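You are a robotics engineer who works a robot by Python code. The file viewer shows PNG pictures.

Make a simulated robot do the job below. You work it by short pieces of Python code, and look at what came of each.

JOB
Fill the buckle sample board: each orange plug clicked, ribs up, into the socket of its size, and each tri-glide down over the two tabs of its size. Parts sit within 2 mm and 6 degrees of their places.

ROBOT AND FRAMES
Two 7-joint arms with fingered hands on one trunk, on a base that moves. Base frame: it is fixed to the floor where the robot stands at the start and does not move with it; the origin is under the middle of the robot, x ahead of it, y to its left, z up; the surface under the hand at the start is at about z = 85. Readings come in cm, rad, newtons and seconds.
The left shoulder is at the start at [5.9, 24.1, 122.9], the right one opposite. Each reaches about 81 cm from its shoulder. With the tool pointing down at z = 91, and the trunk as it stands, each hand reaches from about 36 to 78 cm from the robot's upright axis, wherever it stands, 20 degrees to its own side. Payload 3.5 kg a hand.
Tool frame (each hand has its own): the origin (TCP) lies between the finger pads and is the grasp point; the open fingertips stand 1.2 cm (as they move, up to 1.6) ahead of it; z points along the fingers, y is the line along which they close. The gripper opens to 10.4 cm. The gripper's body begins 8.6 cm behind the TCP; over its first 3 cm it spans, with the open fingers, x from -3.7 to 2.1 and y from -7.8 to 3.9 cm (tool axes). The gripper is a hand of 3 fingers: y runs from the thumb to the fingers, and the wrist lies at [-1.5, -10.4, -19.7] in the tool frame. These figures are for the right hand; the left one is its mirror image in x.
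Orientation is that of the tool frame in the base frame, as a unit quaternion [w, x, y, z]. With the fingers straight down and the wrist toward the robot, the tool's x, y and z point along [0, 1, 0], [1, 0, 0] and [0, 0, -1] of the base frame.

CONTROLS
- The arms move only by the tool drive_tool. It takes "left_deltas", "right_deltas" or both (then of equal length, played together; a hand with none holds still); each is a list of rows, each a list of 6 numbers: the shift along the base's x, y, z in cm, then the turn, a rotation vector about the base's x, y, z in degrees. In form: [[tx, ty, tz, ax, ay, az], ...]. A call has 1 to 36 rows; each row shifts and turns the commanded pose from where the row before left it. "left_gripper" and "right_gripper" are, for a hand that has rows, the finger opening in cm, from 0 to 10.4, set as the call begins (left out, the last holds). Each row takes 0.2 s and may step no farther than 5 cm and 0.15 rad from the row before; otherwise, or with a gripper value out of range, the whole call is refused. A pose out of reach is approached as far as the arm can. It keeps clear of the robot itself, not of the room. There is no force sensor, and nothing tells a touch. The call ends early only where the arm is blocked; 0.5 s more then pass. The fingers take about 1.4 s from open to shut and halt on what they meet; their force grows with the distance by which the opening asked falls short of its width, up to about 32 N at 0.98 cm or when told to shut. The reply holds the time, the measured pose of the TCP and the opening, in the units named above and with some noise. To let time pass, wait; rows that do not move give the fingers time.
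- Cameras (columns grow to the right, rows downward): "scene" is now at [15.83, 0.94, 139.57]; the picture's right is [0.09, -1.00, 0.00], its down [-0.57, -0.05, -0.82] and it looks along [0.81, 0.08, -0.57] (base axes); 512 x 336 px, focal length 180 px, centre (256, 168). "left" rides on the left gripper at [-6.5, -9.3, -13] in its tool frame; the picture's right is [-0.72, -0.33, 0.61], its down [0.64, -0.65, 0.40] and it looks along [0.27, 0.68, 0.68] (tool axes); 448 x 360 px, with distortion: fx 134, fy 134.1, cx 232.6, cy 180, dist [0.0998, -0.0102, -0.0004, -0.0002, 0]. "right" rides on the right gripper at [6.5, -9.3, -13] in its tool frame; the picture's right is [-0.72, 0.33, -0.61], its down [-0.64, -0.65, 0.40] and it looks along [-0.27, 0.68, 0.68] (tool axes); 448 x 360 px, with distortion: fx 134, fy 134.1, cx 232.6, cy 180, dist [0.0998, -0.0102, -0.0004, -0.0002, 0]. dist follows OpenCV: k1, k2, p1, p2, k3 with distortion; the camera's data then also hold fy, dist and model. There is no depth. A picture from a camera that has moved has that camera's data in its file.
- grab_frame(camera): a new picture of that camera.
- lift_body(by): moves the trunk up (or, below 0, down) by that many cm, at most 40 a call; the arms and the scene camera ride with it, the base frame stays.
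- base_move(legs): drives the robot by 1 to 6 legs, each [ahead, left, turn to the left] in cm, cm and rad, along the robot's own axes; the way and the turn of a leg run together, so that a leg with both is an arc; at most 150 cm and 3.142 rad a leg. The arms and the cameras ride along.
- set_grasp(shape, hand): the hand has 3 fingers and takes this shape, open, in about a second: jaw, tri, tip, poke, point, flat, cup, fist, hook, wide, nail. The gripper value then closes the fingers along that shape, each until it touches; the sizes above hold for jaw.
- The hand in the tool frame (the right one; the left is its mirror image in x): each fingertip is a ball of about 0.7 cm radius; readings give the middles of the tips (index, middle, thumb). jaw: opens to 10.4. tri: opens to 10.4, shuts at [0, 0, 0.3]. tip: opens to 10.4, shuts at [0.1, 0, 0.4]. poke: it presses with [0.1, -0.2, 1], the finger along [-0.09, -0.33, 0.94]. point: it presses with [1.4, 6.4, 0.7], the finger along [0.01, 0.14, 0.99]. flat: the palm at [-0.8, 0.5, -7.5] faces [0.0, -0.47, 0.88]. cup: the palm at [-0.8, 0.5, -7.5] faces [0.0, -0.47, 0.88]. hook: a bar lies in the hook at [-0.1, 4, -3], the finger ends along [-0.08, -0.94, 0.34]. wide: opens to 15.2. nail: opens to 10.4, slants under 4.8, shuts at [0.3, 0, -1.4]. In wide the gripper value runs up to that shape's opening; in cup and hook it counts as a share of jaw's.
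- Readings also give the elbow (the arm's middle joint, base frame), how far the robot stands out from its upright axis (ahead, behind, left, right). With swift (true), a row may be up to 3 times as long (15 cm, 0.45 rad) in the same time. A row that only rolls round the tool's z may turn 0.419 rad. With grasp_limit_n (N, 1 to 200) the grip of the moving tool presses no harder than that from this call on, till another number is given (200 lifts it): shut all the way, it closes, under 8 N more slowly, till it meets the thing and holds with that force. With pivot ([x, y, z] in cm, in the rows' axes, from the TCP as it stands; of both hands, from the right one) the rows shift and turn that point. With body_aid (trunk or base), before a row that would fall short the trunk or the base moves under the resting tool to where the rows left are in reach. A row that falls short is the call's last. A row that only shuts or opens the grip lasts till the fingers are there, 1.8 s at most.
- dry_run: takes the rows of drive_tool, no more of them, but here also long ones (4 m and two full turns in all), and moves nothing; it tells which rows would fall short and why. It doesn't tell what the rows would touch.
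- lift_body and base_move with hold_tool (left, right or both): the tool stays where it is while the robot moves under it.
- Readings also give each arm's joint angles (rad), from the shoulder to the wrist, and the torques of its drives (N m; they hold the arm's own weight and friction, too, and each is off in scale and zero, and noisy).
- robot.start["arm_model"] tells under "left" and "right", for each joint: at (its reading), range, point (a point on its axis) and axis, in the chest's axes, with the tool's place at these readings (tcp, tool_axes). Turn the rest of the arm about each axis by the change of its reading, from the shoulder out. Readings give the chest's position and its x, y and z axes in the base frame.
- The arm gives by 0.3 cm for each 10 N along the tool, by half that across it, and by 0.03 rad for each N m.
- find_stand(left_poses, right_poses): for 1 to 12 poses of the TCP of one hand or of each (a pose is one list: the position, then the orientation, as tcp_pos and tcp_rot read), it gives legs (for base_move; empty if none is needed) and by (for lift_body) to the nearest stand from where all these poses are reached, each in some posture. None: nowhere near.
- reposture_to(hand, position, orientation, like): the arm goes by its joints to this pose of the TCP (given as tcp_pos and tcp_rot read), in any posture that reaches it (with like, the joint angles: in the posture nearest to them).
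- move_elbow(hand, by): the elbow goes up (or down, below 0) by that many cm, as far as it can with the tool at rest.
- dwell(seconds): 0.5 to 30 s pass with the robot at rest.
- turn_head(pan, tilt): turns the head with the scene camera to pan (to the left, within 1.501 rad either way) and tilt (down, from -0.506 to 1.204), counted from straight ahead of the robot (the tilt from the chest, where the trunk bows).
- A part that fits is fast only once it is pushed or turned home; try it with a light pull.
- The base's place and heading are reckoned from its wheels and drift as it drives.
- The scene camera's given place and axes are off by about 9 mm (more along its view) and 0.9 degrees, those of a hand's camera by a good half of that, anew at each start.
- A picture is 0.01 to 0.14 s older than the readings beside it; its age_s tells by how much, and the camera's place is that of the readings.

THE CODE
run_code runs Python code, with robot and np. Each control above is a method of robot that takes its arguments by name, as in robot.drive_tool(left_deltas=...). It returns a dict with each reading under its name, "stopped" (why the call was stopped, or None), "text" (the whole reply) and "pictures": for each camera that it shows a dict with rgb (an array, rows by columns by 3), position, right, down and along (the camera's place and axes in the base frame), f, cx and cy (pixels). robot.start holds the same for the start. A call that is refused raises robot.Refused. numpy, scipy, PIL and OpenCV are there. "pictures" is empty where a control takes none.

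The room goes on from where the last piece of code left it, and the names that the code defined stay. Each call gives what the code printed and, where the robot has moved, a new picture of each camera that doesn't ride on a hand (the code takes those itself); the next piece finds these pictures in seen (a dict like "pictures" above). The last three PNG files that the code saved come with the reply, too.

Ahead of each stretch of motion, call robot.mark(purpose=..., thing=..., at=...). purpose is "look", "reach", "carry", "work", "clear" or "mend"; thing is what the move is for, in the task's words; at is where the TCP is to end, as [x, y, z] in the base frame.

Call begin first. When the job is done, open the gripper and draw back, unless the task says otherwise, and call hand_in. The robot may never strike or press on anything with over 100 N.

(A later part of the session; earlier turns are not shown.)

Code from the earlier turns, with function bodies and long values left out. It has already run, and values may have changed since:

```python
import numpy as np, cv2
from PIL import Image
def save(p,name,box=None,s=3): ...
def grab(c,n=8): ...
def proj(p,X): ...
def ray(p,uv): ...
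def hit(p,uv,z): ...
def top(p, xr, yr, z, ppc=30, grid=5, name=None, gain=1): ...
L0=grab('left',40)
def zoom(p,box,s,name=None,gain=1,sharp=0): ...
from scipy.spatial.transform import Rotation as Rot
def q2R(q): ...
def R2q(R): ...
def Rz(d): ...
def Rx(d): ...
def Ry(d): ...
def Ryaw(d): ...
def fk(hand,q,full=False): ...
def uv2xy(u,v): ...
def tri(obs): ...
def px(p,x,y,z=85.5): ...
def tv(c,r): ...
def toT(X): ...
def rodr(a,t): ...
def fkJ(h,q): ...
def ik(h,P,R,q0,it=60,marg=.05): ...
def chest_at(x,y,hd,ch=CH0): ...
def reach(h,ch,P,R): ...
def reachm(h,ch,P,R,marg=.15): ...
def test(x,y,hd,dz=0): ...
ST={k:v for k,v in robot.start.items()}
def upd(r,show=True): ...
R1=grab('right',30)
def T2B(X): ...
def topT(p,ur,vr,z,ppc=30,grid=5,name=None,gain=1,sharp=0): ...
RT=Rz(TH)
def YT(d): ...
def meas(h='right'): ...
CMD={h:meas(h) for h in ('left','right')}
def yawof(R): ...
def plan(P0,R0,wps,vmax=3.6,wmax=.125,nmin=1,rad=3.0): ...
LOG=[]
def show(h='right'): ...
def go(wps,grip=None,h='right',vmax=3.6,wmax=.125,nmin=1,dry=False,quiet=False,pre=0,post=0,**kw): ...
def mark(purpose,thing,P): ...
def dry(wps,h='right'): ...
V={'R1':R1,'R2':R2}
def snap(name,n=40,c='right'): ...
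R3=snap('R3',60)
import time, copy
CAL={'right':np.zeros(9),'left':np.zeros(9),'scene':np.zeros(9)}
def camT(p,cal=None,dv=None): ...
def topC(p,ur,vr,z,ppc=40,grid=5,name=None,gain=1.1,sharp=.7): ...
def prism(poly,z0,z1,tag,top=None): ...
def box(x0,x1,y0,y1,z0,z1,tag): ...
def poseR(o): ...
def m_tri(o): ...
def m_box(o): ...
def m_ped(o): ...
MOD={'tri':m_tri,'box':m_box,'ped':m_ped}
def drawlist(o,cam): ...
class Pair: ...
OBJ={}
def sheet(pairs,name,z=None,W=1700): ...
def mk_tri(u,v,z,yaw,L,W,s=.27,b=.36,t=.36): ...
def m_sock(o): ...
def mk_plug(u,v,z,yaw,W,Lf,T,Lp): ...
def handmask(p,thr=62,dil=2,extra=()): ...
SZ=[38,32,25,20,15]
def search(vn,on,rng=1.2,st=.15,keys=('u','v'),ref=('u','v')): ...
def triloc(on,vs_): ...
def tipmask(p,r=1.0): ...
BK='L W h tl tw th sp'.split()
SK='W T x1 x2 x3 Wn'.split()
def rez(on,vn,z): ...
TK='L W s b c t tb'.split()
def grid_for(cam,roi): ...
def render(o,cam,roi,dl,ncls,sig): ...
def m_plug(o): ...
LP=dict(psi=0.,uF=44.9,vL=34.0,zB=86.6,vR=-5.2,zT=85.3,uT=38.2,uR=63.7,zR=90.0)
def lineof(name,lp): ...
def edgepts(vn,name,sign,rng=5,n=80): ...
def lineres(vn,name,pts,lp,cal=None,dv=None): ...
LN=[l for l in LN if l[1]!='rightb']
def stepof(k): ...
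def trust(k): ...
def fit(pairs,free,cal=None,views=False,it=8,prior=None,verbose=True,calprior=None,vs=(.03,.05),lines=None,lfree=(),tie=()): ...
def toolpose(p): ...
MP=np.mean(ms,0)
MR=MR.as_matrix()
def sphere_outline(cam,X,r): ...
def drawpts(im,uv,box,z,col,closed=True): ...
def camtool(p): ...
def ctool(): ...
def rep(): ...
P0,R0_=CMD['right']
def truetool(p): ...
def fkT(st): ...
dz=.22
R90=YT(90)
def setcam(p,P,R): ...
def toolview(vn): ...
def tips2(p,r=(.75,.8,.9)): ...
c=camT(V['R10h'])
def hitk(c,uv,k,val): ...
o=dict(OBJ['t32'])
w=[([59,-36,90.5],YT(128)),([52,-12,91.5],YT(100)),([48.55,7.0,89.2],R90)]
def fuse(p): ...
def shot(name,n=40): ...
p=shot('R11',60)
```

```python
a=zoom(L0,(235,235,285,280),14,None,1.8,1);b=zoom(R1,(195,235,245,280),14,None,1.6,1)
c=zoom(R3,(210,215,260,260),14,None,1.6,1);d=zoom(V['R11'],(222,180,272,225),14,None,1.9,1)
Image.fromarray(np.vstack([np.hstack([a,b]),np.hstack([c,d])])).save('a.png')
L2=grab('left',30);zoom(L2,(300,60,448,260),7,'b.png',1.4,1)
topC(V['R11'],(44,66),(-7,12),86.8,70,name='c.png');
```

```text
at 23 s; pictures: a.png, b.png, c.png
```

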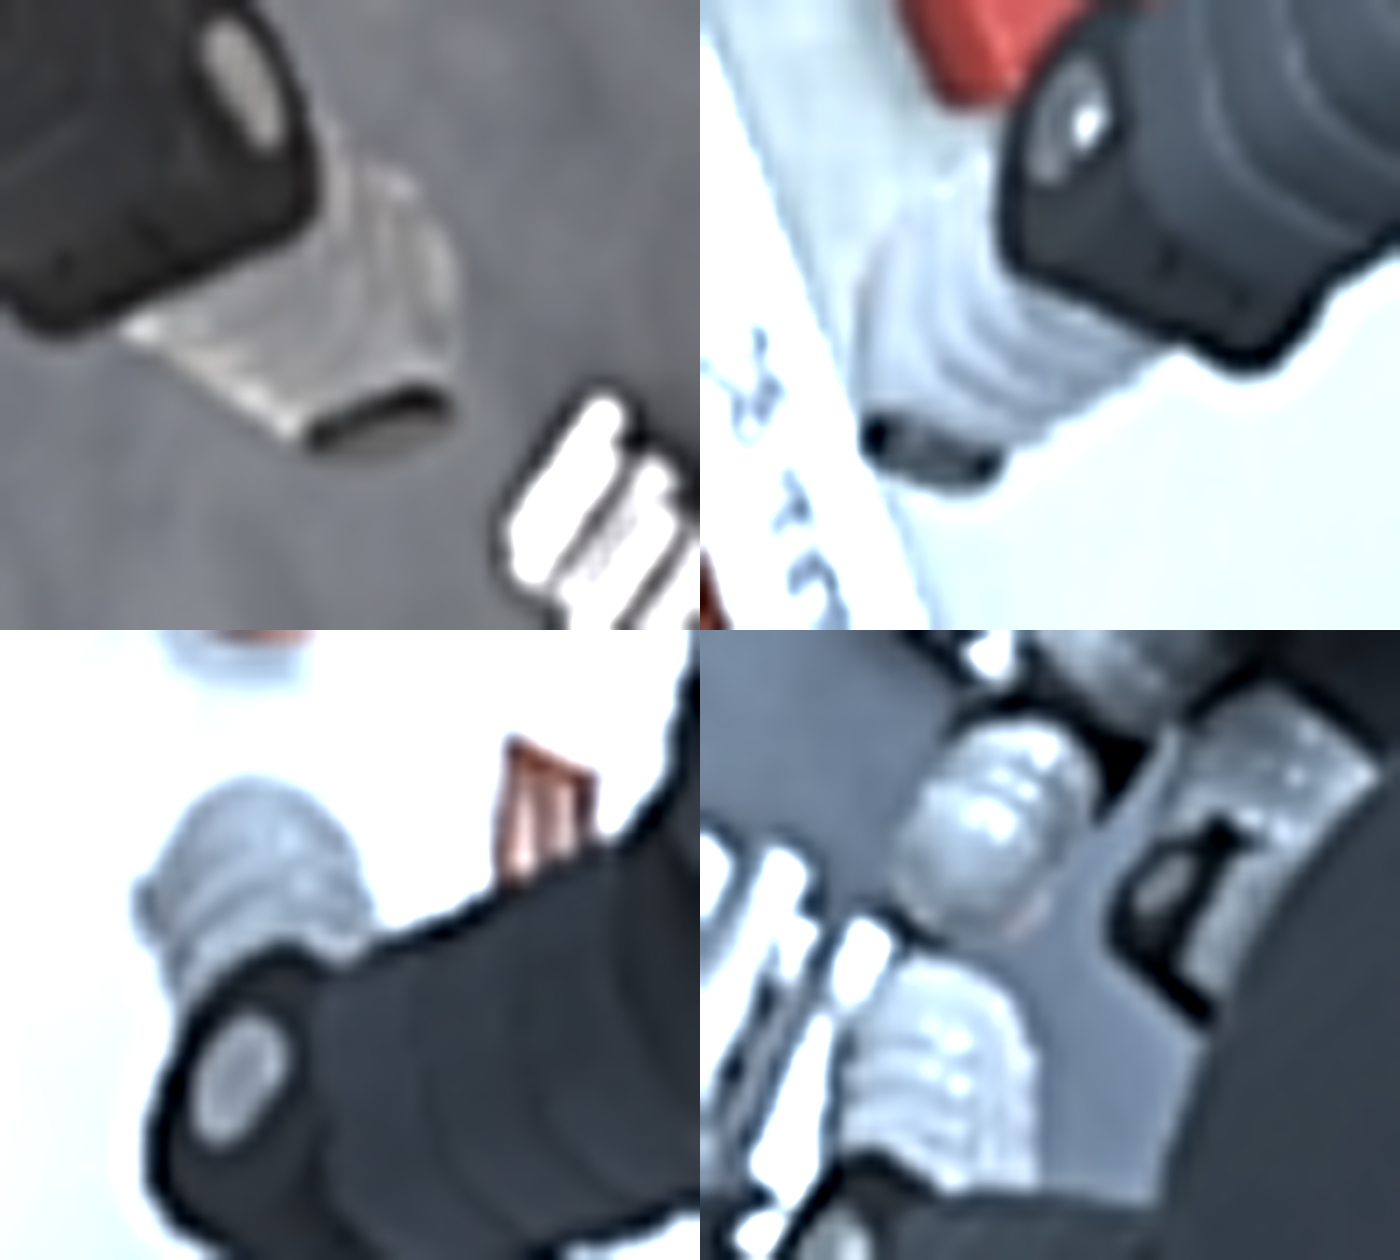

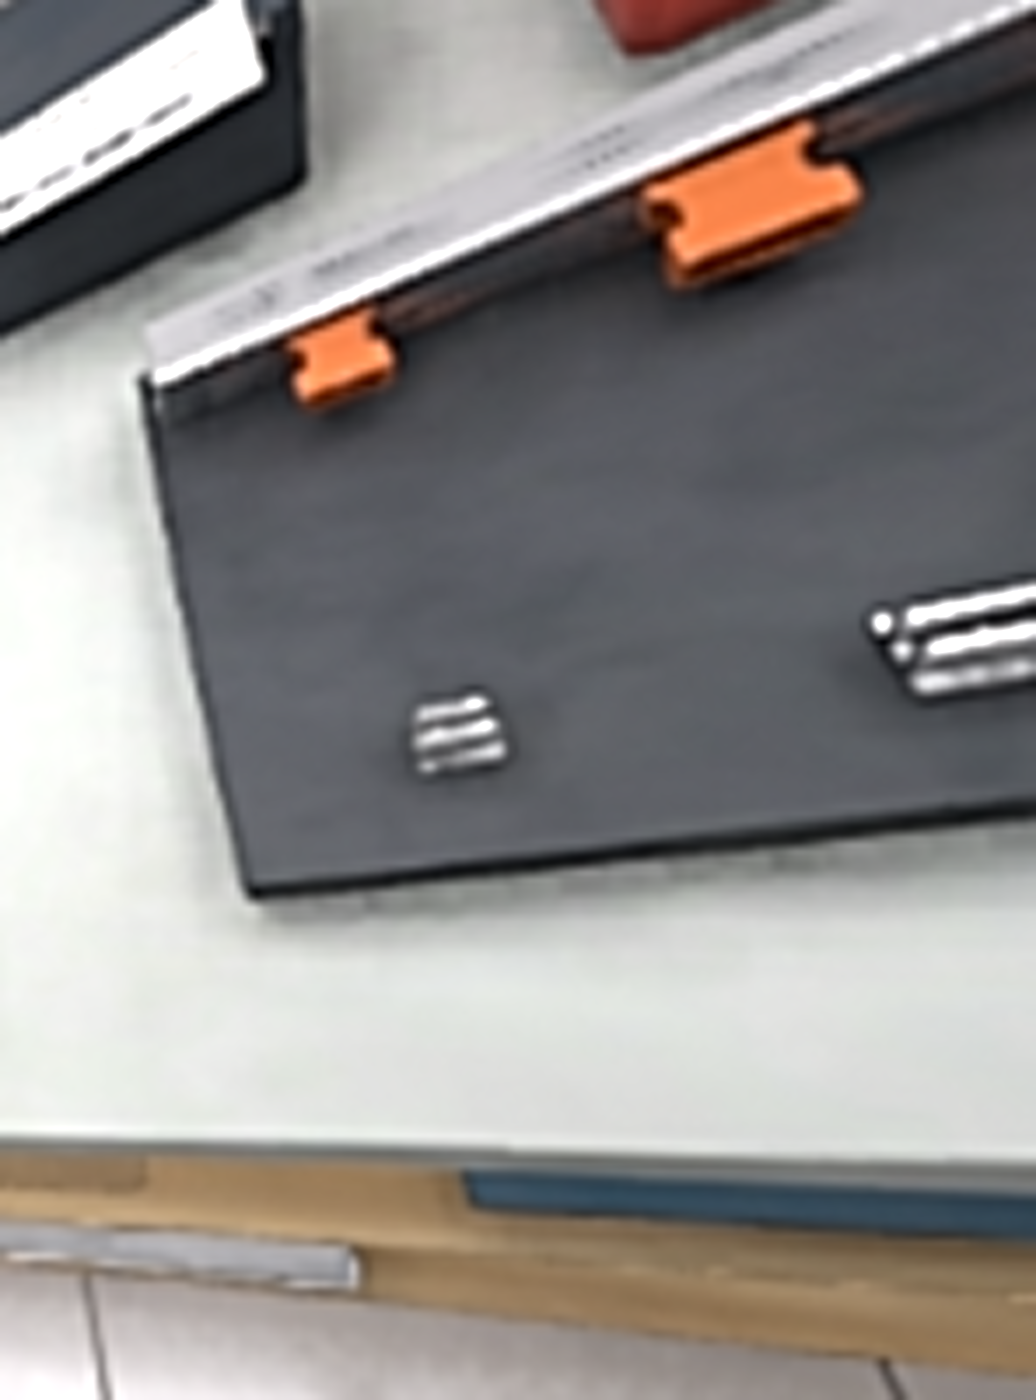

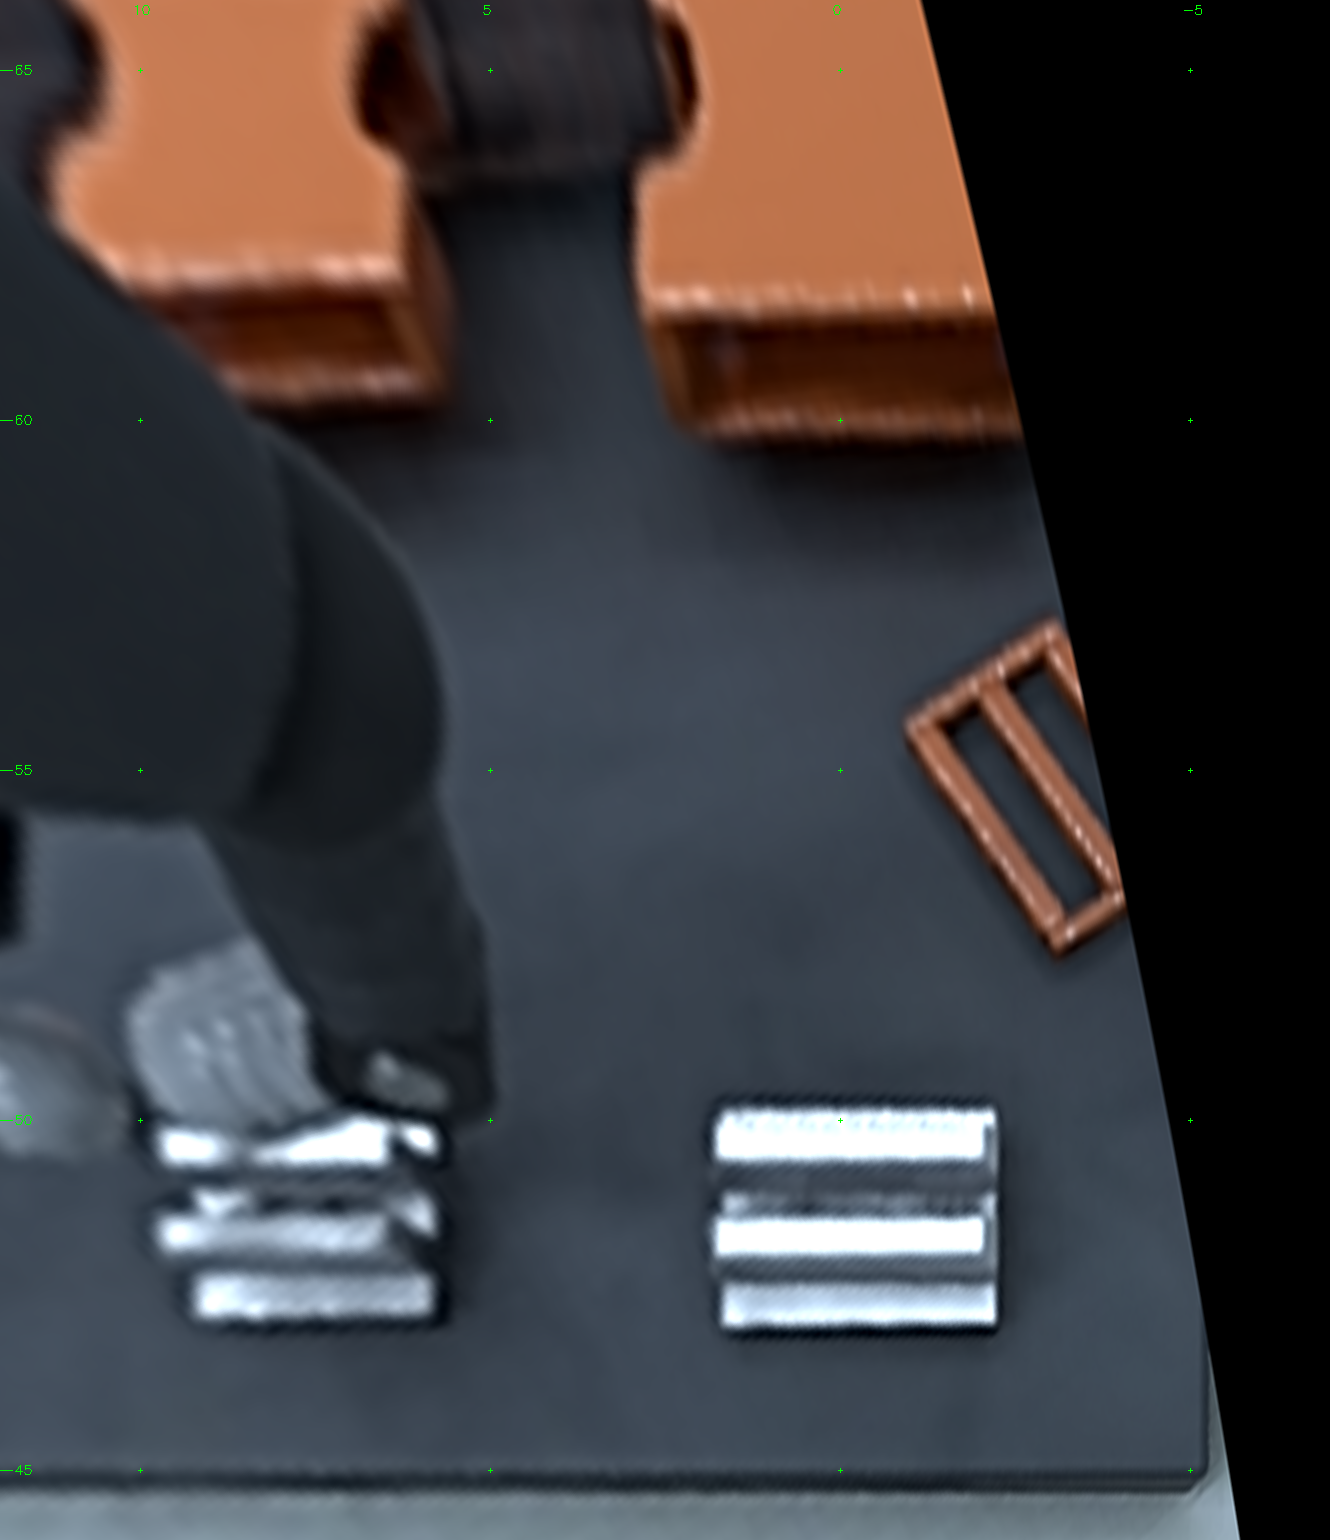

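```python
OBJ['t32'].update(u=54.85,v=-3.1,z=86.85,yaw=-56)
p=V['R11'];p['mask']=handmask(p,thr=45,extra=tips2(p))
fit([Pair('R11','t32')],{'t32':['u','v','yaw']},it=6)
fit([Pair('R11','t32')],{'t32':['u','v','yaw']+TK},it=6,prior={('t32',k):(OBJ['t32'][k],.05) for k in TK})
zoom(p,(200,305,260,360),20,'a.png',1.5,1)
pre=[([54.9,-3.1,89],YT(124)),([54.9,-3.1,86],YT(124)),([54.9,-3.1,89],YT(124))]
dry(pre+[([48.5,7,88.5],YT(180)),([48.5,7,86.5],YT(180))])
dry(pre+[([52,8,89],YT(60)),([48.5,7,88.5],YT(0)),([48.5,7,86.5],YT(0))])
for v in(-.5,14.5,22,29.5):
    dry(pre+[([48.5,v,88.5],YT(179)),([48.5,v,86.5],YT(180))])
    dry(pre+[([52,max(v,8),89],YT(60)),([48.5,v,88.5],YT(0)),([48.5,v,86.5],YT(0))])
```

```text
t32 u=54.68(0.01) v=-3.06(0.01) yaw=-55.48(0.21)
cost 49.7 rms [('R11', 't32', 3.2)]
t32 u=54.65(0.02) v=-3.08(0.01) yaw=-55.51(0.23) L=3.85(0.03) W=2.61(0.02) s=0.23(0.03) b=0.39(0.02) c=0.39(0.02) t=0.28(0.04) tb=0.21(0.03)
cost 27.2 rms [('R11', 't32', 2.3)]
every row is in reach
right fingertips at the last pose, as now bent (base frame): [[43.2, 21.5, 87.7], [43.8, 23.1, 91.2], [45.1, 22.3, 87.9]]
every row is in reach
right fingertips at the last pose, as now bent (base frame): [[44.3, 22.8, 87.7], [43.6, 21.2, 91.2], [42.4, 22.0, 87.9]]
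every row is in reach
right fingertips at the last pose, as now bent (base frame): [[45.6, 14.4, 87.7], [46.2, 16.0, 91.2], [47.4, 15.2, 87.9]]
every row is in reach
right fingertips at the last pose, as now bent (base frame): [[46.7, 15.6, 87.7], [46.0, 14.1, 91.2], [44.8, 14.9, 87.9]]
every row is in reach
right fingertips at the last pose, as now bent (base frame): [[40.8, 28.7, 87.7], [41.5, 30.2, 91.2], [42.7, 29.4, 87.9]]
every row is in reach
right fingertips at the last pose, as now bent (base frame): [[41.9, 29.9, 87.7], [41.3, 28.3, 91.2], [40.0, 29.1, 87.9]]
every row is in reach
right fingertips at the last pose, as now bent (base frame): [[38.4, 35.8, 87.7], [39.1, 37.3, 91.2], [40.3, 36.5, 87.9]]
every row is in reach
right fingertips at the last pose, as now bent (base frame): [[39.5, 37.0, 87.7], [38.9, 35.4, 91.2], [37.6, 36.2, 87.9]]
right hand would fall short: row 4, 5 (row 4: the arm is stretched; short by 1.7 cm and 0.052 rad; the last pose is in reach with the trunk moved by -15.0 cm; with body_aid the robot looks for a place from which the rows are in reach)
right fingertips at the last pose, as now bent (base frame): [[36.1, 42.9, 87.7], [36.7, 44.5, 91.2], [37.9, 43.6, 87.9]]
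every row is in reach
right fingertips at the last pose, as now bent (base frame): [[37.1, 44.1, 87.7], [36.5, 42.5, 91.2], [35.3, 43.4, 87.9]]
at 23 s; pictures: scene, a.png
```

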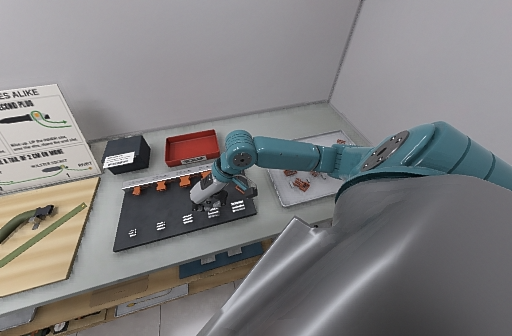

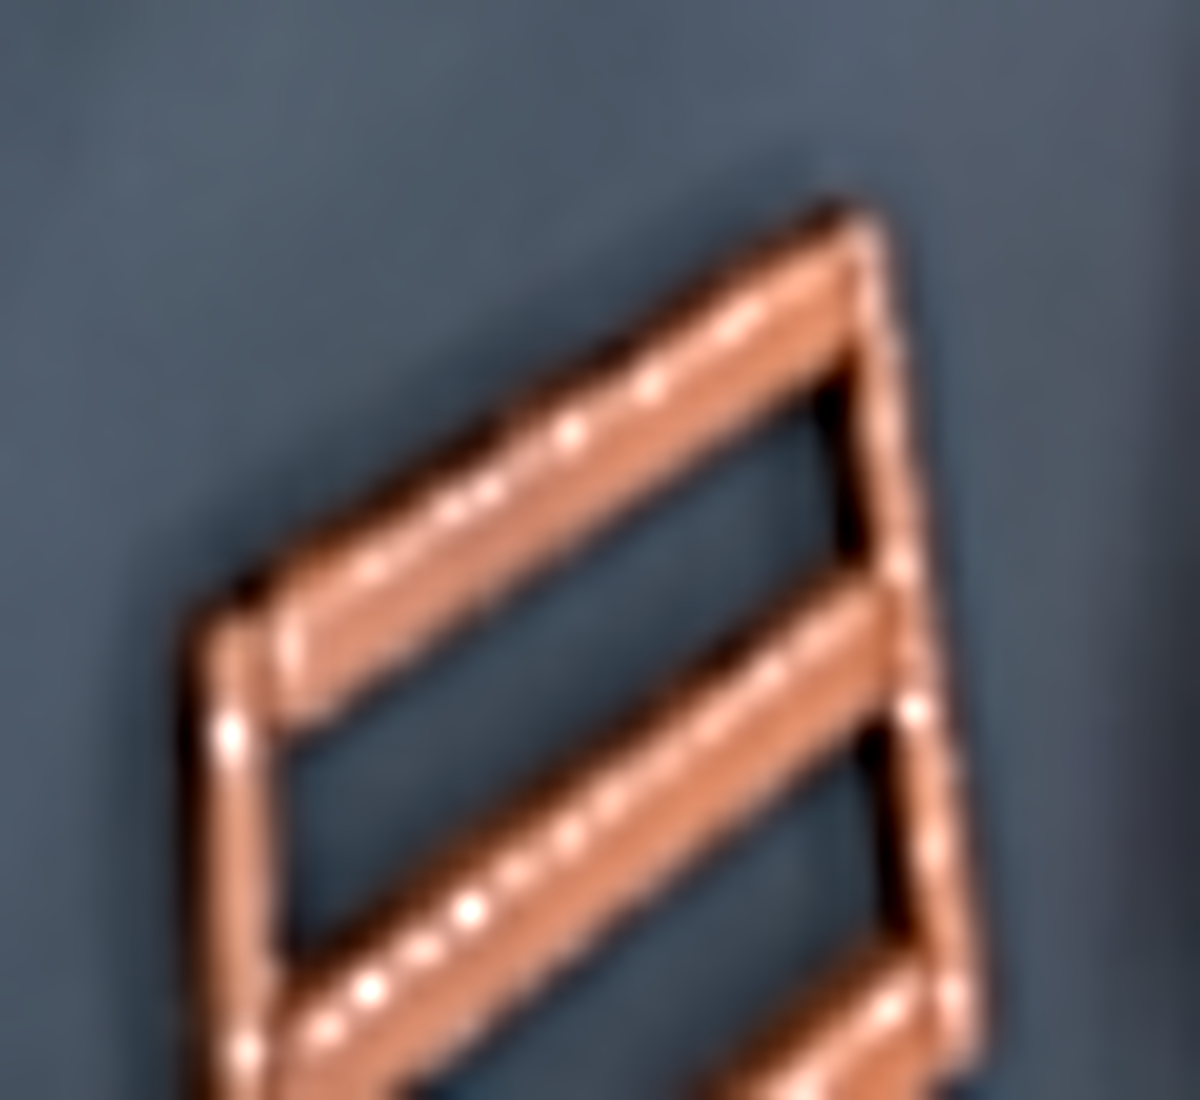

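```python
V['R1']['st'].update({'right_joint angles':[1.127,0.548,-0.531,2.044,0.73,-2.009,0.756],'chest position':[10.63,5.72,123.11],'chest axes':[[0.6276,0.771,-0.1081],[-0.7755,0.6313,-0.0002],[0.0681,0.084,0.9941]]})
allv=['R1','R2','R3','R4','R5','R6','R7','R8','R9','R10']
ms=[];rs=[]
for vn in allv:
    P,R=toolpose(V[vn]);c=camT(V[vn],np.zeros(9),np.zeros(6));ms.append(R.T@(c['position']-P));rs.append(R.T@np.array([c['right'],c['down'],c['along']]).T)
print(np.mean(ms,0),np.std(ms,0),MP)
for vn in allv: fuse(V[vn])
def addlines(vn,names=('front','left','table')):
    global LN
    LN=[l for l in LN if l[0]!=vn]
    for nm in names:
        pts=edgepts(vn,nm,0)
        if len(pts)>8:
            r=lineres(vn,nm,pts,LP);x=np.linspace(-1,1,len(r));keep=np.abs(r-np.median(r))<2
            for _ in range(5):
                c=np.polyfit(x[keep],r[keep],2);e=r-np.polyval(c,x);keep=np.abs(e)<max(.2,1.8*np.std(e[keep]))
            if keep.sum()>8 and np.std(e[keep])<.25: LN.append((vn,nm,pts[keep]))
            print(vn,nm,len(pts),keep.sum(),np.round(c,2),round(np.std(e[keep]),2))
addlines('R11',('left','table'))
for k in (20,15):
    OBJ['b%d'%k].update(u=48.25,z=87.3,th=.8)
OBJ['b20']['v']=22.2;OBJ['b15']['v']=29.8
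for k,v in ((25,14.6),(20,22.2),(15,29.8)): OBJ['s%d'%k].update(v=v,z=88.55)
for k in SZ:
    for kk in 'L W tl tw sp'.split():
        if k<25: OBJ['b%d'%k][kk]*=.97
bp=[Pair(vn,'b%d'%k) for k in SZ for vn in('R1','R11')]+[Pair('R2','b38'),Pair('R2','b32'),Pair('R2','b25')]
sp=[Pair('R1','s%d'%k) for k in SZ]+[Pair(vn,'s%d'%k) for k in(38,32) for vn in('R11','R2')]
fit(bp+sp,{p.on:['u','v'] for p in bp+sp},views=['R11'],vs=(.15,.2),it=6,verbose=2)
sheet(bp[:10]+sp[5:9:2],'a.png',z=5)
```

```text
[  6.51719496  -9.41571108 -12.88366879] [0.11437944 0.06442966 0.10089229] [  6.45575251  -9.38528331 -12.93129825]
R11 left 18 15 [-1.05 -0.73 -0.01] 0.18
R11 table 79 63 [-0.56  0.    0.13] 0.09
b38 u=48.21(0.01) v=-0.43(0.01)
b32 u=48.22(0.01) v=7.03(0.01)
b25 u=48.20(0.00) v=14.53(0.01)
b20 u=48.22(0.01) v=22.06(0.02)
b15 u=48.23(0.01) v=29.62(0.02)
s38 u=58.52(0.02) v=-0.48(0.02)
s32 u=58.94(0.02) v=7.01(0.02)
s25 u=59.46(0.04) v=14.53(0.03)
s20 u=59.94(0.04) v=22.02(0.05)
s15 u=60.44(0.04) v=29.51(0.06)
R11 [ 0.   -0.06 -0.18 -0.03 -0.32 -0.1 ]; cost 1098.4 rms
at 23 s; pictures: a.png
```

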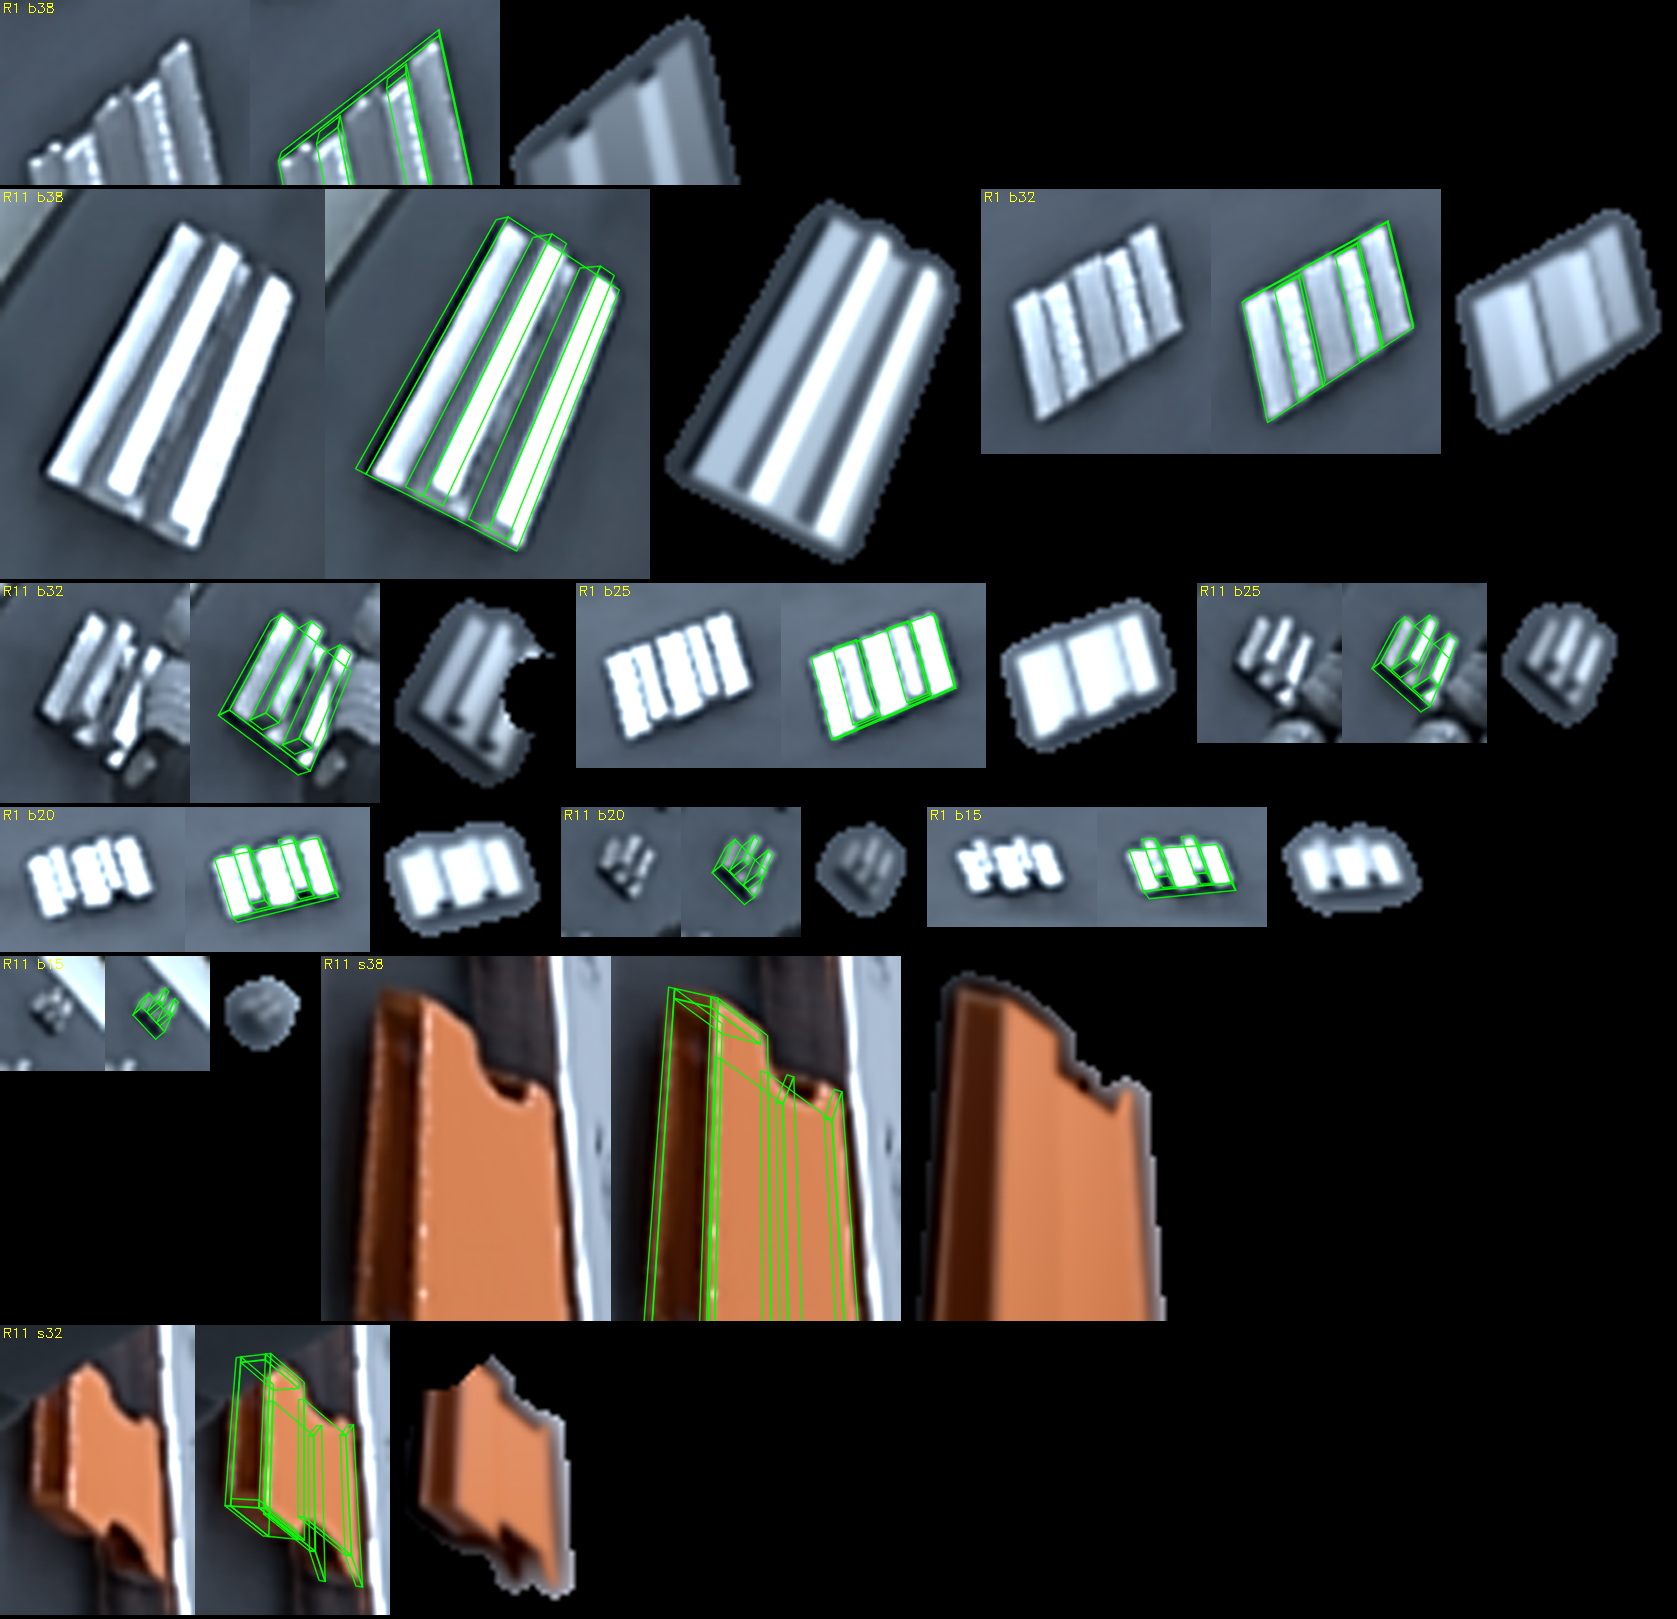

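```python
def m_ped(o):
    L,W,h,tl,tw,th,sp=[o[k] for k in BK]
    return [box(-W/2,-sp/2,-L/2,L/2,-h,0,'a'),box(-sp/2,sp/2,-L/2,L/2,-h,0,'b'),box(sp/2,W/2,-L/2,L/2,-h,0,'c')]+[box(s*sp/2-tw/2,s*sp/2+tw/2,-tl/2,tl/2,0,th,'t') for s in(1,-1)]
MOD['ped']=m_ped
for k in SZ: OBJ['b%d'%k]['th']=.7
tp=[Pair(vn,on) for on,vs_ in {'p32':['R2','R3'],'p25':['R2','R3'],'t38':['R3','R4','R5'],'p38':['R3','R4'],'t25':['R4','R5'],'t20':['R4','R5']}.items() for vn in vs_]
bp=[p for p in bp if not(p.vn=='R11' and p.on=='b15')]
def board_ties():
    t=[({(c+str(k),'yaw'):1,('LP','psi'):-1},0,.02) for k in SZ for c in 'bs']
    for i,k in enumerate(SZ):
        if i:
            t+=[({('b%d'%k,'u'):1,('b38','u'):-1,('LP','psi'):np.radians(7.5*i)},0,.01),({('b%d'%k,'v'):1,('b38','v'):-1},7.5*i,.02)]
            t+=[({('b%d'%k,'z'):1,('b38','z'):-1},0,.1),({('s%d'%k,'z'):1,('s38','z'):-1},0,.1),({('b%d'%k,'th'):1,('b38','th'):-1},0,.06)]
        t+=[({('b%d'%k,'v'):1,('s%d'%k,'v'):-1,('LP','psi'):np.radians(11)},0,.01)]
    return t
free={};
for p_ in bp+sp: free[p_.on]=['u','v','z','yaw']+{'b':BK,'s':SK}[p_.on[0]]
for p_ in tp: free[p_.on]=['u','v','z','yaw']
pri={(on,k):(OBJ[on][k],.1) for on in free for k in free[on][4:]}
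cp=(np.r_[MR.T@[0,0,.3],np.zeros(6)],np.array([.25]*3+[.4]*3+[.4,.4,.25]))
t0=time.time()
fit(bp+sp+tp,free,cal='right',views=True,vs=(.055,.1),it=8,prior=pri,calprior=cp,lines=LN,lfree=['psi','uF','vL','zB','uT','zT'],tie=board_ties());print(time.time()-t0, MR@CAL['right'][:3])
sheet(bp[:9]+sp[5:9:2],'a.png',z=5)
```

```text
b38 u=48.27(0.05) v=-0.28(0.06) z=87.28(0.07) yaw=-0.25(0.08) L=3.72(0.02) W=2.97(0.01) h=0.47(0.08) tl=3.65(0.02) tw=0.50(0.01) th=0.87(0.01) sp=1.25(0.01)
b32 u=48.30(0.05) v=7.21(0.06) z=87.30(0.07) yaw=-0.25(0.08) L=3.24(0.03) W=2.71(0.02) h=0.54(0.09) tl=3.05(0.04) tw=0.44(0.02) th=0.80(0.03) sp=1.13(0.01)
b25 u=48.32(0.06) v=14.71(0.06) z=87.29(0.08) yaw=-0.26(0.08) L=2.55(0.03) W=2.31(0.01) h=0.50(0.09) tl=2.42(0.04) tw=0.39(0.02) th=0.83(0.04) sp=0.98(0.01)
b20 u=48.36(0.06) v=22.22(0.06) z=87.27(0.08) yaw=-0.26(0.08) L=2.06(0.03) W=2.01(0.02) h=0.60(0.09) tl=1.91(0.04) tw=0.32(0.02) th=0.83(0.04) sp=0.85(0.02)
b15 u=48.41(0.07) v=29.73(0.06) z=87.33(0.08) yaw=-0.26(0.08) L=1.54(0.03) W=1.68(0.02) h=0.59(0.10) tl=1.41(0.05) tw=0.25(0.03) th=0.83(0.04) sp=0.72(0.02)
s38 u=58.56(0.06) v=-0.33(0.05) z=88.43(0.08) yaw=-0.26(0.08) W=4.88(0.04) T=1.38(0.03) x1=1.64(0.04) x2=3.96(0.05) x3=4.36(0.04) Wn=3.71(0.05)
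s32 u=59.07(0.06) v=7.15(0.05) z=88.39(0.08) yaw=-0.26(0.08) W=4.15(0.05) T=1.25(0.05) x1=1.52(0.05) x2=3.54(0.07) x3=3.95(0.05) Wn=3.09(0.06)
s25 u=59.58(0.08) v=14.66(0.06) z=88.42(0.12) yaw=-0.26(0.08) W=3.45(0.06) T=0.98(0.10) x1=1.48(0.07) x2=2.87(0.09) x3=3.59(0.07) Wn=2.64(0.08)
s20 u=60.09(0.09) v=22.17(0.06) z=88.43(0.11) yaw=-0.26(0.08) W=2.84(0.07) T=0.88(0.09) x1=1.28(0.07) x2=2.48(0.09) x3=3.14(0.07) Wn=2.17(0.08)
s15 u=60.63(0.09) v=29.68(0.06) z=88.42(0.11) yaw=-0.26(0.08) W=2.26(0.08) T=0.78(0.09) x1=1.07(0.07) x2=2.10(0.09) x3=2.68(0.07) Wn=1.71(0.09)
p32 u=58.13(0.05) v=-21.19(0.05) z=85.96(0.08) yaw=6.05(0.17)
p25 u=50.54(0.05) v=-22.91(0.05) z=86.00(0.08) yaw=33.05(0.15)
t38 u=51.58(0.06) v=-38.47(0.05) z=86.52(0.07) yaw=-0.26(0.19)
p38 u=62.95(0.06) v=-32.98(0.04) z=86.12(0.08) yaw=50.96(0.18)
t25 u=65.61(0.06) v=-47.68(0.05) z=85.85(0.08) yaw=-42.23(0.23)
t20 u=53.53(0.11) v=-43.51(0.10) z=85.79(0.16) yaw=80.50(0.92)
cal [-0.202  0.003  0.129 -0.104 -0.03   0.379  0.065  0.137 -0.008] [0.05 0.05 0.07 0.09 0.08 0.09 0.19 0.18 0.19]
{'psi': (-0.26, 0.08), 'uF': (44.85, 0.06), 'vL': (34.65, 0.08), 'zB': (86.7, 0.1), 'uT': (38.0, 0.06), 'zT': (85.21, 0.09)} [0.03, 0.04, 0.06, 0.11, 0.11, 0.05, 0.08, 0.05, 0.64, 0.2]
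R1 [-0.02 -0.02  0.03  0.03  0.05  0.03]; R11 [ 0.   -0.02 -0.02 -0.02  0.02 -0.  ]; R2 [ 0.02  0.03 -0.04  0.01 -0.06  0.03]; R3 [-0.04  0.01  0.02  0.01 -0.05  0.02]; R4 [ 0.01  0.02 -0.02 -0.09  0.04 -0.02]; R5 [ 0.02 -0.03  0.03  0.05 -0.   -0.03]; cost 1905.4 rms 
28.527724742889404 [0.10853093 0.0207177  0.21260378]
at 23 s; pictures: a.png
```

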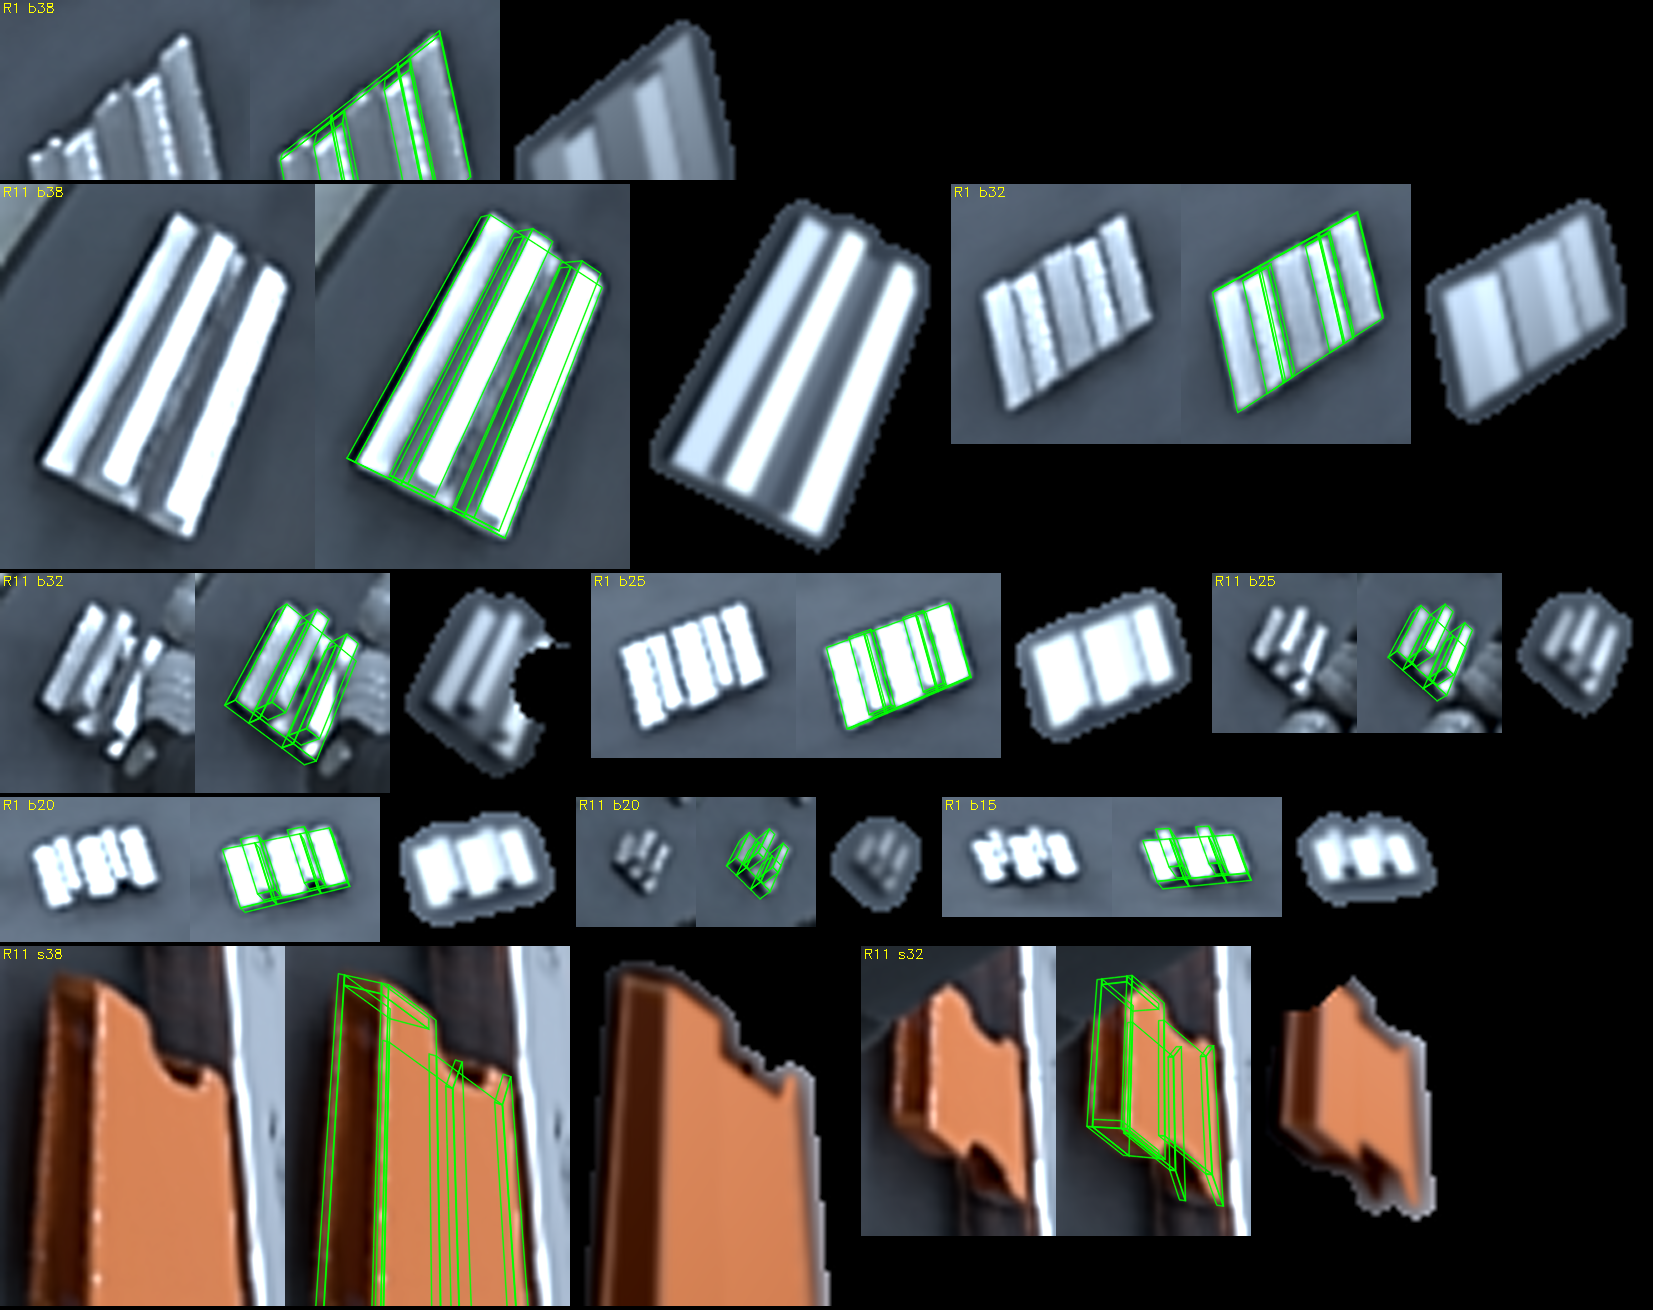

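```python
LN=[l for l in LN if not(l[0]=='R11' and l[1]=='left')]
rez('t32','R11',86.82);fit([Pair('R11','t32')],{'t32':['u','v','yaw','L','W']},it=4)
o=OBJ['t32'];Rg=YT(o['yaw']+180);G=np.array([o['u'],o['v'],0])-Rg@[.27,-.03,0]
mark('mend','32 mm tri-glide',[G[0],G[1],85.8])
go([([G[0]-.3,G[1]+.5,88.6],YT(o['yaw']+178)),([G[0],G[1],86.5],Rg)],grip=3.5,vmax=2.2,grasp_limit_n=200,post=1);rep()
p=shot('R12');p['mask']=handmask(p,thr=40,extra=tips2(p));zoom(p,(150,130,290,270),9,'a.png',1.4,1);
```

```text
t32 u=54.57(0.01) v=-3.03(0.01) yaw=-55.48(0.24) L=3.85(0.02) W=2.64(0.01)
cost 86.5 rms [('R11', 't32', 4.1)]
t 25.3 stop None P [54.85 -2.69 86.51] yaw 124.5 err [0.07 0.16 0.01] [ 0.1 -0.2 -0. ] open 3.44
   cam-tool [54.82 -2.67 86.54] err [0.05 0.19 0.04] [ 0.23 -0.15 -0.03] tips [0.16, 2.51, -1.4] [0.25, -2.5, -1.51] tq [8.2, 8.3, 5.66, 3.38, 0.42, 0.23, -0.19]
at 25 s; pictures: scene, a.png
```

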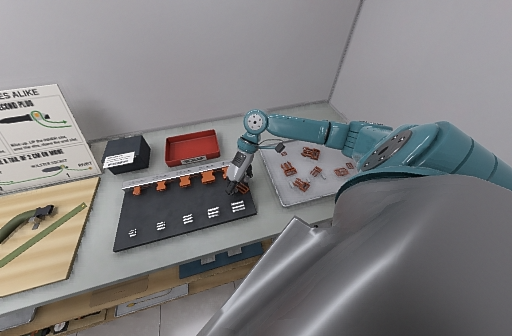

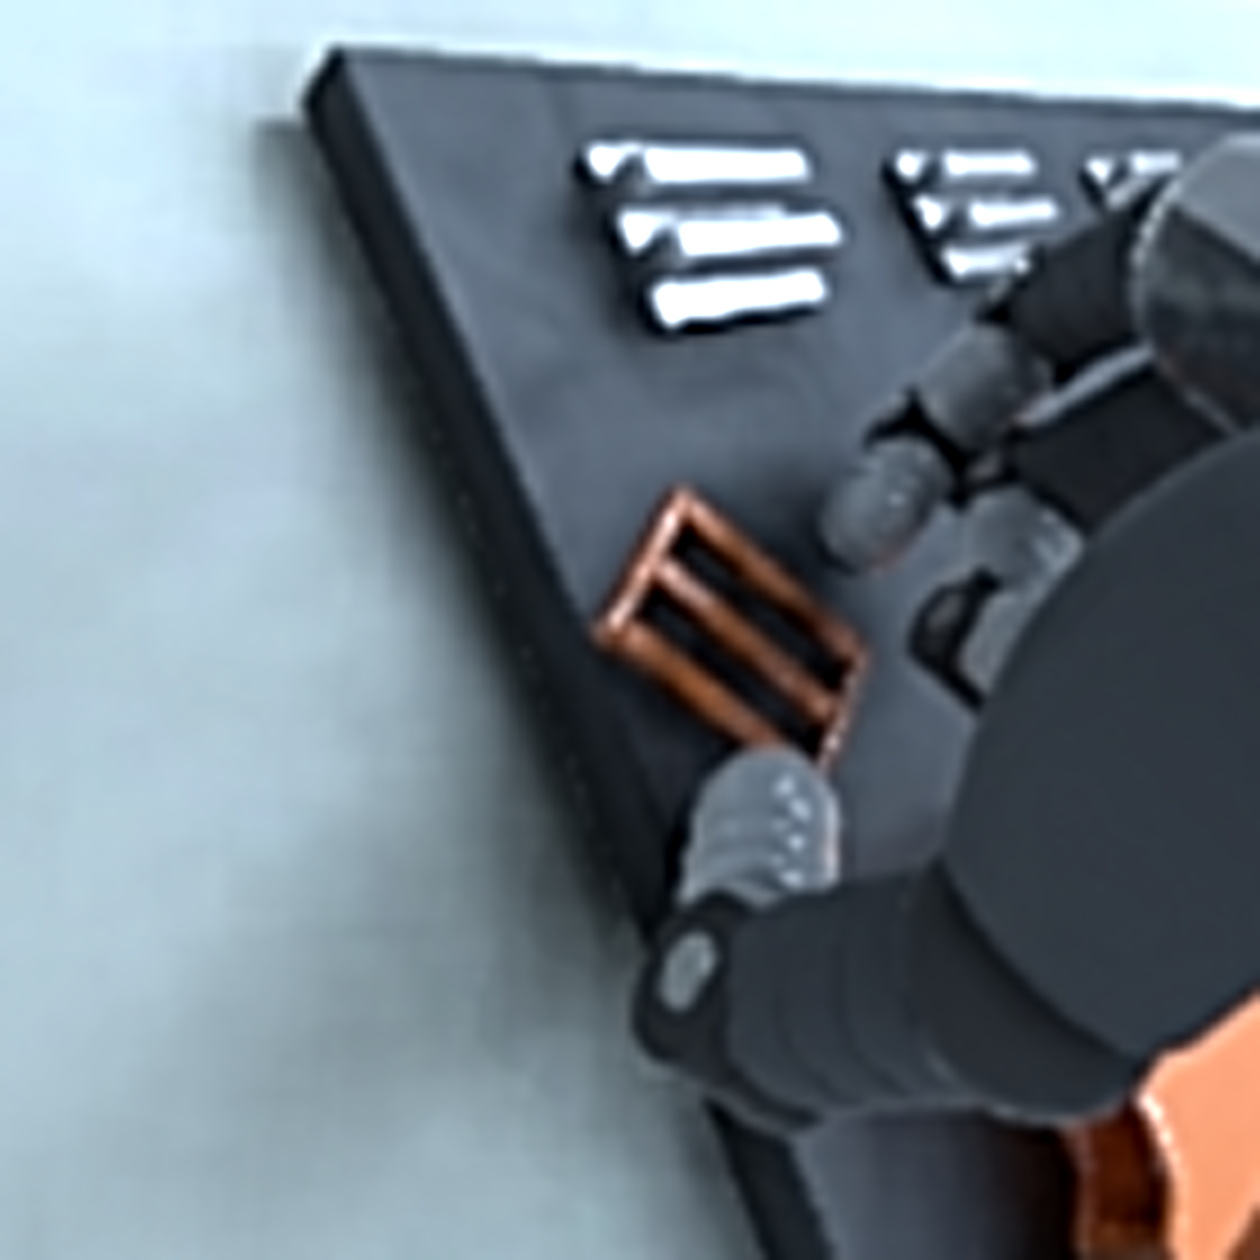

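```python
errs=[truetool(V[n])[0]-c[0] for n,(c,s) in zip(['R2','R3','R4','R5','R6','R7'],LOG)]+[truetool(V[n])[0]-V[n]['cmd'][0] for n in('R11','R12')]
print(np.round(errs,2));b=np.mean(errs,0);print(b)
CMD['right']=(CMD['right'][0]+b,CMD['right'][1])
addlines('R12',('front','table'))
fit([Pair('R12','t32'),Pair('R11','t32'),Pair('R12','b38'),Pair('R12','b32')],{'t32':['u','v','z','yaw','L','W']},views=['R12'],vs=(.06,.1),it=6,lines=[l for l in LN if l[0]=='R12'])
def intool(vn,on):
    P,R=truetool(V[vn]);o=OBJ[on];return R.T@(np.array([o[k] for k in 'uvz'])-P)
print(intool('R12','t32'),truetool(V['R12'])[0],CMD['right'][0])
```

```text
[[ 0.1   0.07  0.01]
 [ 0.03  0.05 -0.17]
 [-0.05  0.2  -0.11]
 [-0.05  0.12 -0.07]
 [-0.03  0.12 -0.16]
 [ 0.03  0.15 -0.02]
 [-0.11  0.16 -0.03]
 [ 0.06  0.15  0.01]]
[-0.00074633  0.12787105 -0.06836138]
R12 front 33 32 [-0.01  0.18 -0.23] 0.1
R12 table 81 80 [ 0.05 -0.02 -0.1 ] 0.06
t32 u=54.70(0.03) v=-3.03(0.01) z=86.61(0.04) yaw=-55.72(0.23) L=3.90(0.02) W=2.64(0.01)
R12 [ 0.01  0.12 -0.11  0.05  0.    0.1 ]; cost 139.0 rms [('R12', 't32', 4.6), ('R11', 't32', 2.3), ('R12', 'b38', 5.9), ('R12', 'b32', 5.3)]
[ 0.3388158  -0.03962493 -0.06823772] [54.9556448  -2.80632912 86.542175  ] [54.77576233 -2.72827888 86.43163862]
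at 25 s; pictures: none, as the robot has not moved
```

```python
P0,Rg=CMD['right']
go([([P0[0]-.05,P0[1],85.5],Rg)],vmax=.5);rep();print(np.round(fkT(ST)[0],2))
```

```text
t 26.4 stop None P [54.8  -2.63 85.93] yaw 124.5 err [0.07 0.1  0.43] [ 0.3 -0.3 -0. ] open 3.48
   cam-tool [54.81 -2.61 85.88] err [0.09 0.12 0.38] [ 0.36 -0.15 -0.12] tips [0.21, 2.43, -1.38] [0.25, -2.5, -1.51] tq [7.38, 7.2, 4.31, 2.3, -0.26, 0.1, -0.21]
[54.81 -2.74 85.79]
at 26 s; pictures: scene
```

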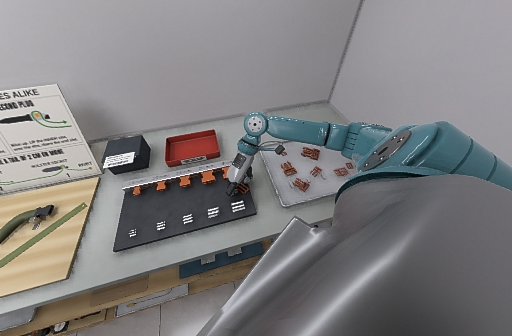

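```python
def force(st,ref):
    P,R,J,pts=fkJ('right',np.array(st['right_joint angles']));C=RT.T@np.array(st['chest axes']).T
    dt=np.array(st['right_joint torques'])-np.array(ref['right_joint torques']);w=1/np.array([.3,.3,.25,.2,.1,.1,.06])
    F=np.linalg.lstsq((J[:3].T/100)*w[:,None],-dt*w,rcond=None)[0];return np.round(C@F,1)
print(force(ST,V['R12']['st']),force(V['R8']['st'],V['R6']['st']),force(V['R9']['st'],V['R6']['st']),force(V['R7']['st'],V['R6']['st']))
go([([P0[0]-.05,P0[1],85.55],Rg)],grip=0,vmax=.5,post=3,grasp_limit_n=5);rep();print(force(ST,V['R12']['st']))
p=shot('R13');p['mask']=handmask(p,thr=35,extra=tips2(p));toolview('R13');zoom(p,(190,150,280,250),12,'a.png',1.6,1);
```

```text
[-0.5 -0.7  5.7] [-0.5 -0.2  8.7] [ 0.4 -0.3  3.5] [0.1 0.3 0.7]
t 27.7 stop None P [54.75 -2.62 85.89] yaw 124.3 err [0.02 0.11 0.34] [ 0.3 -0.3 -0.2] open 2.38
   cam-tool [54.77 -2.59 85.85] err [0.05 0.14 0.3 ] [ 0.34 -0.17 -0.14] tips [0.16, 1.85, -1.49] [0.16, -2.03, -1.46] tq [6.31, 7.93, 4.56, 2.99, 0.08, 0.03, -0.16]
[ 0.8 -0.   4.2]
at 28 s; pictures: scene, a.png
```

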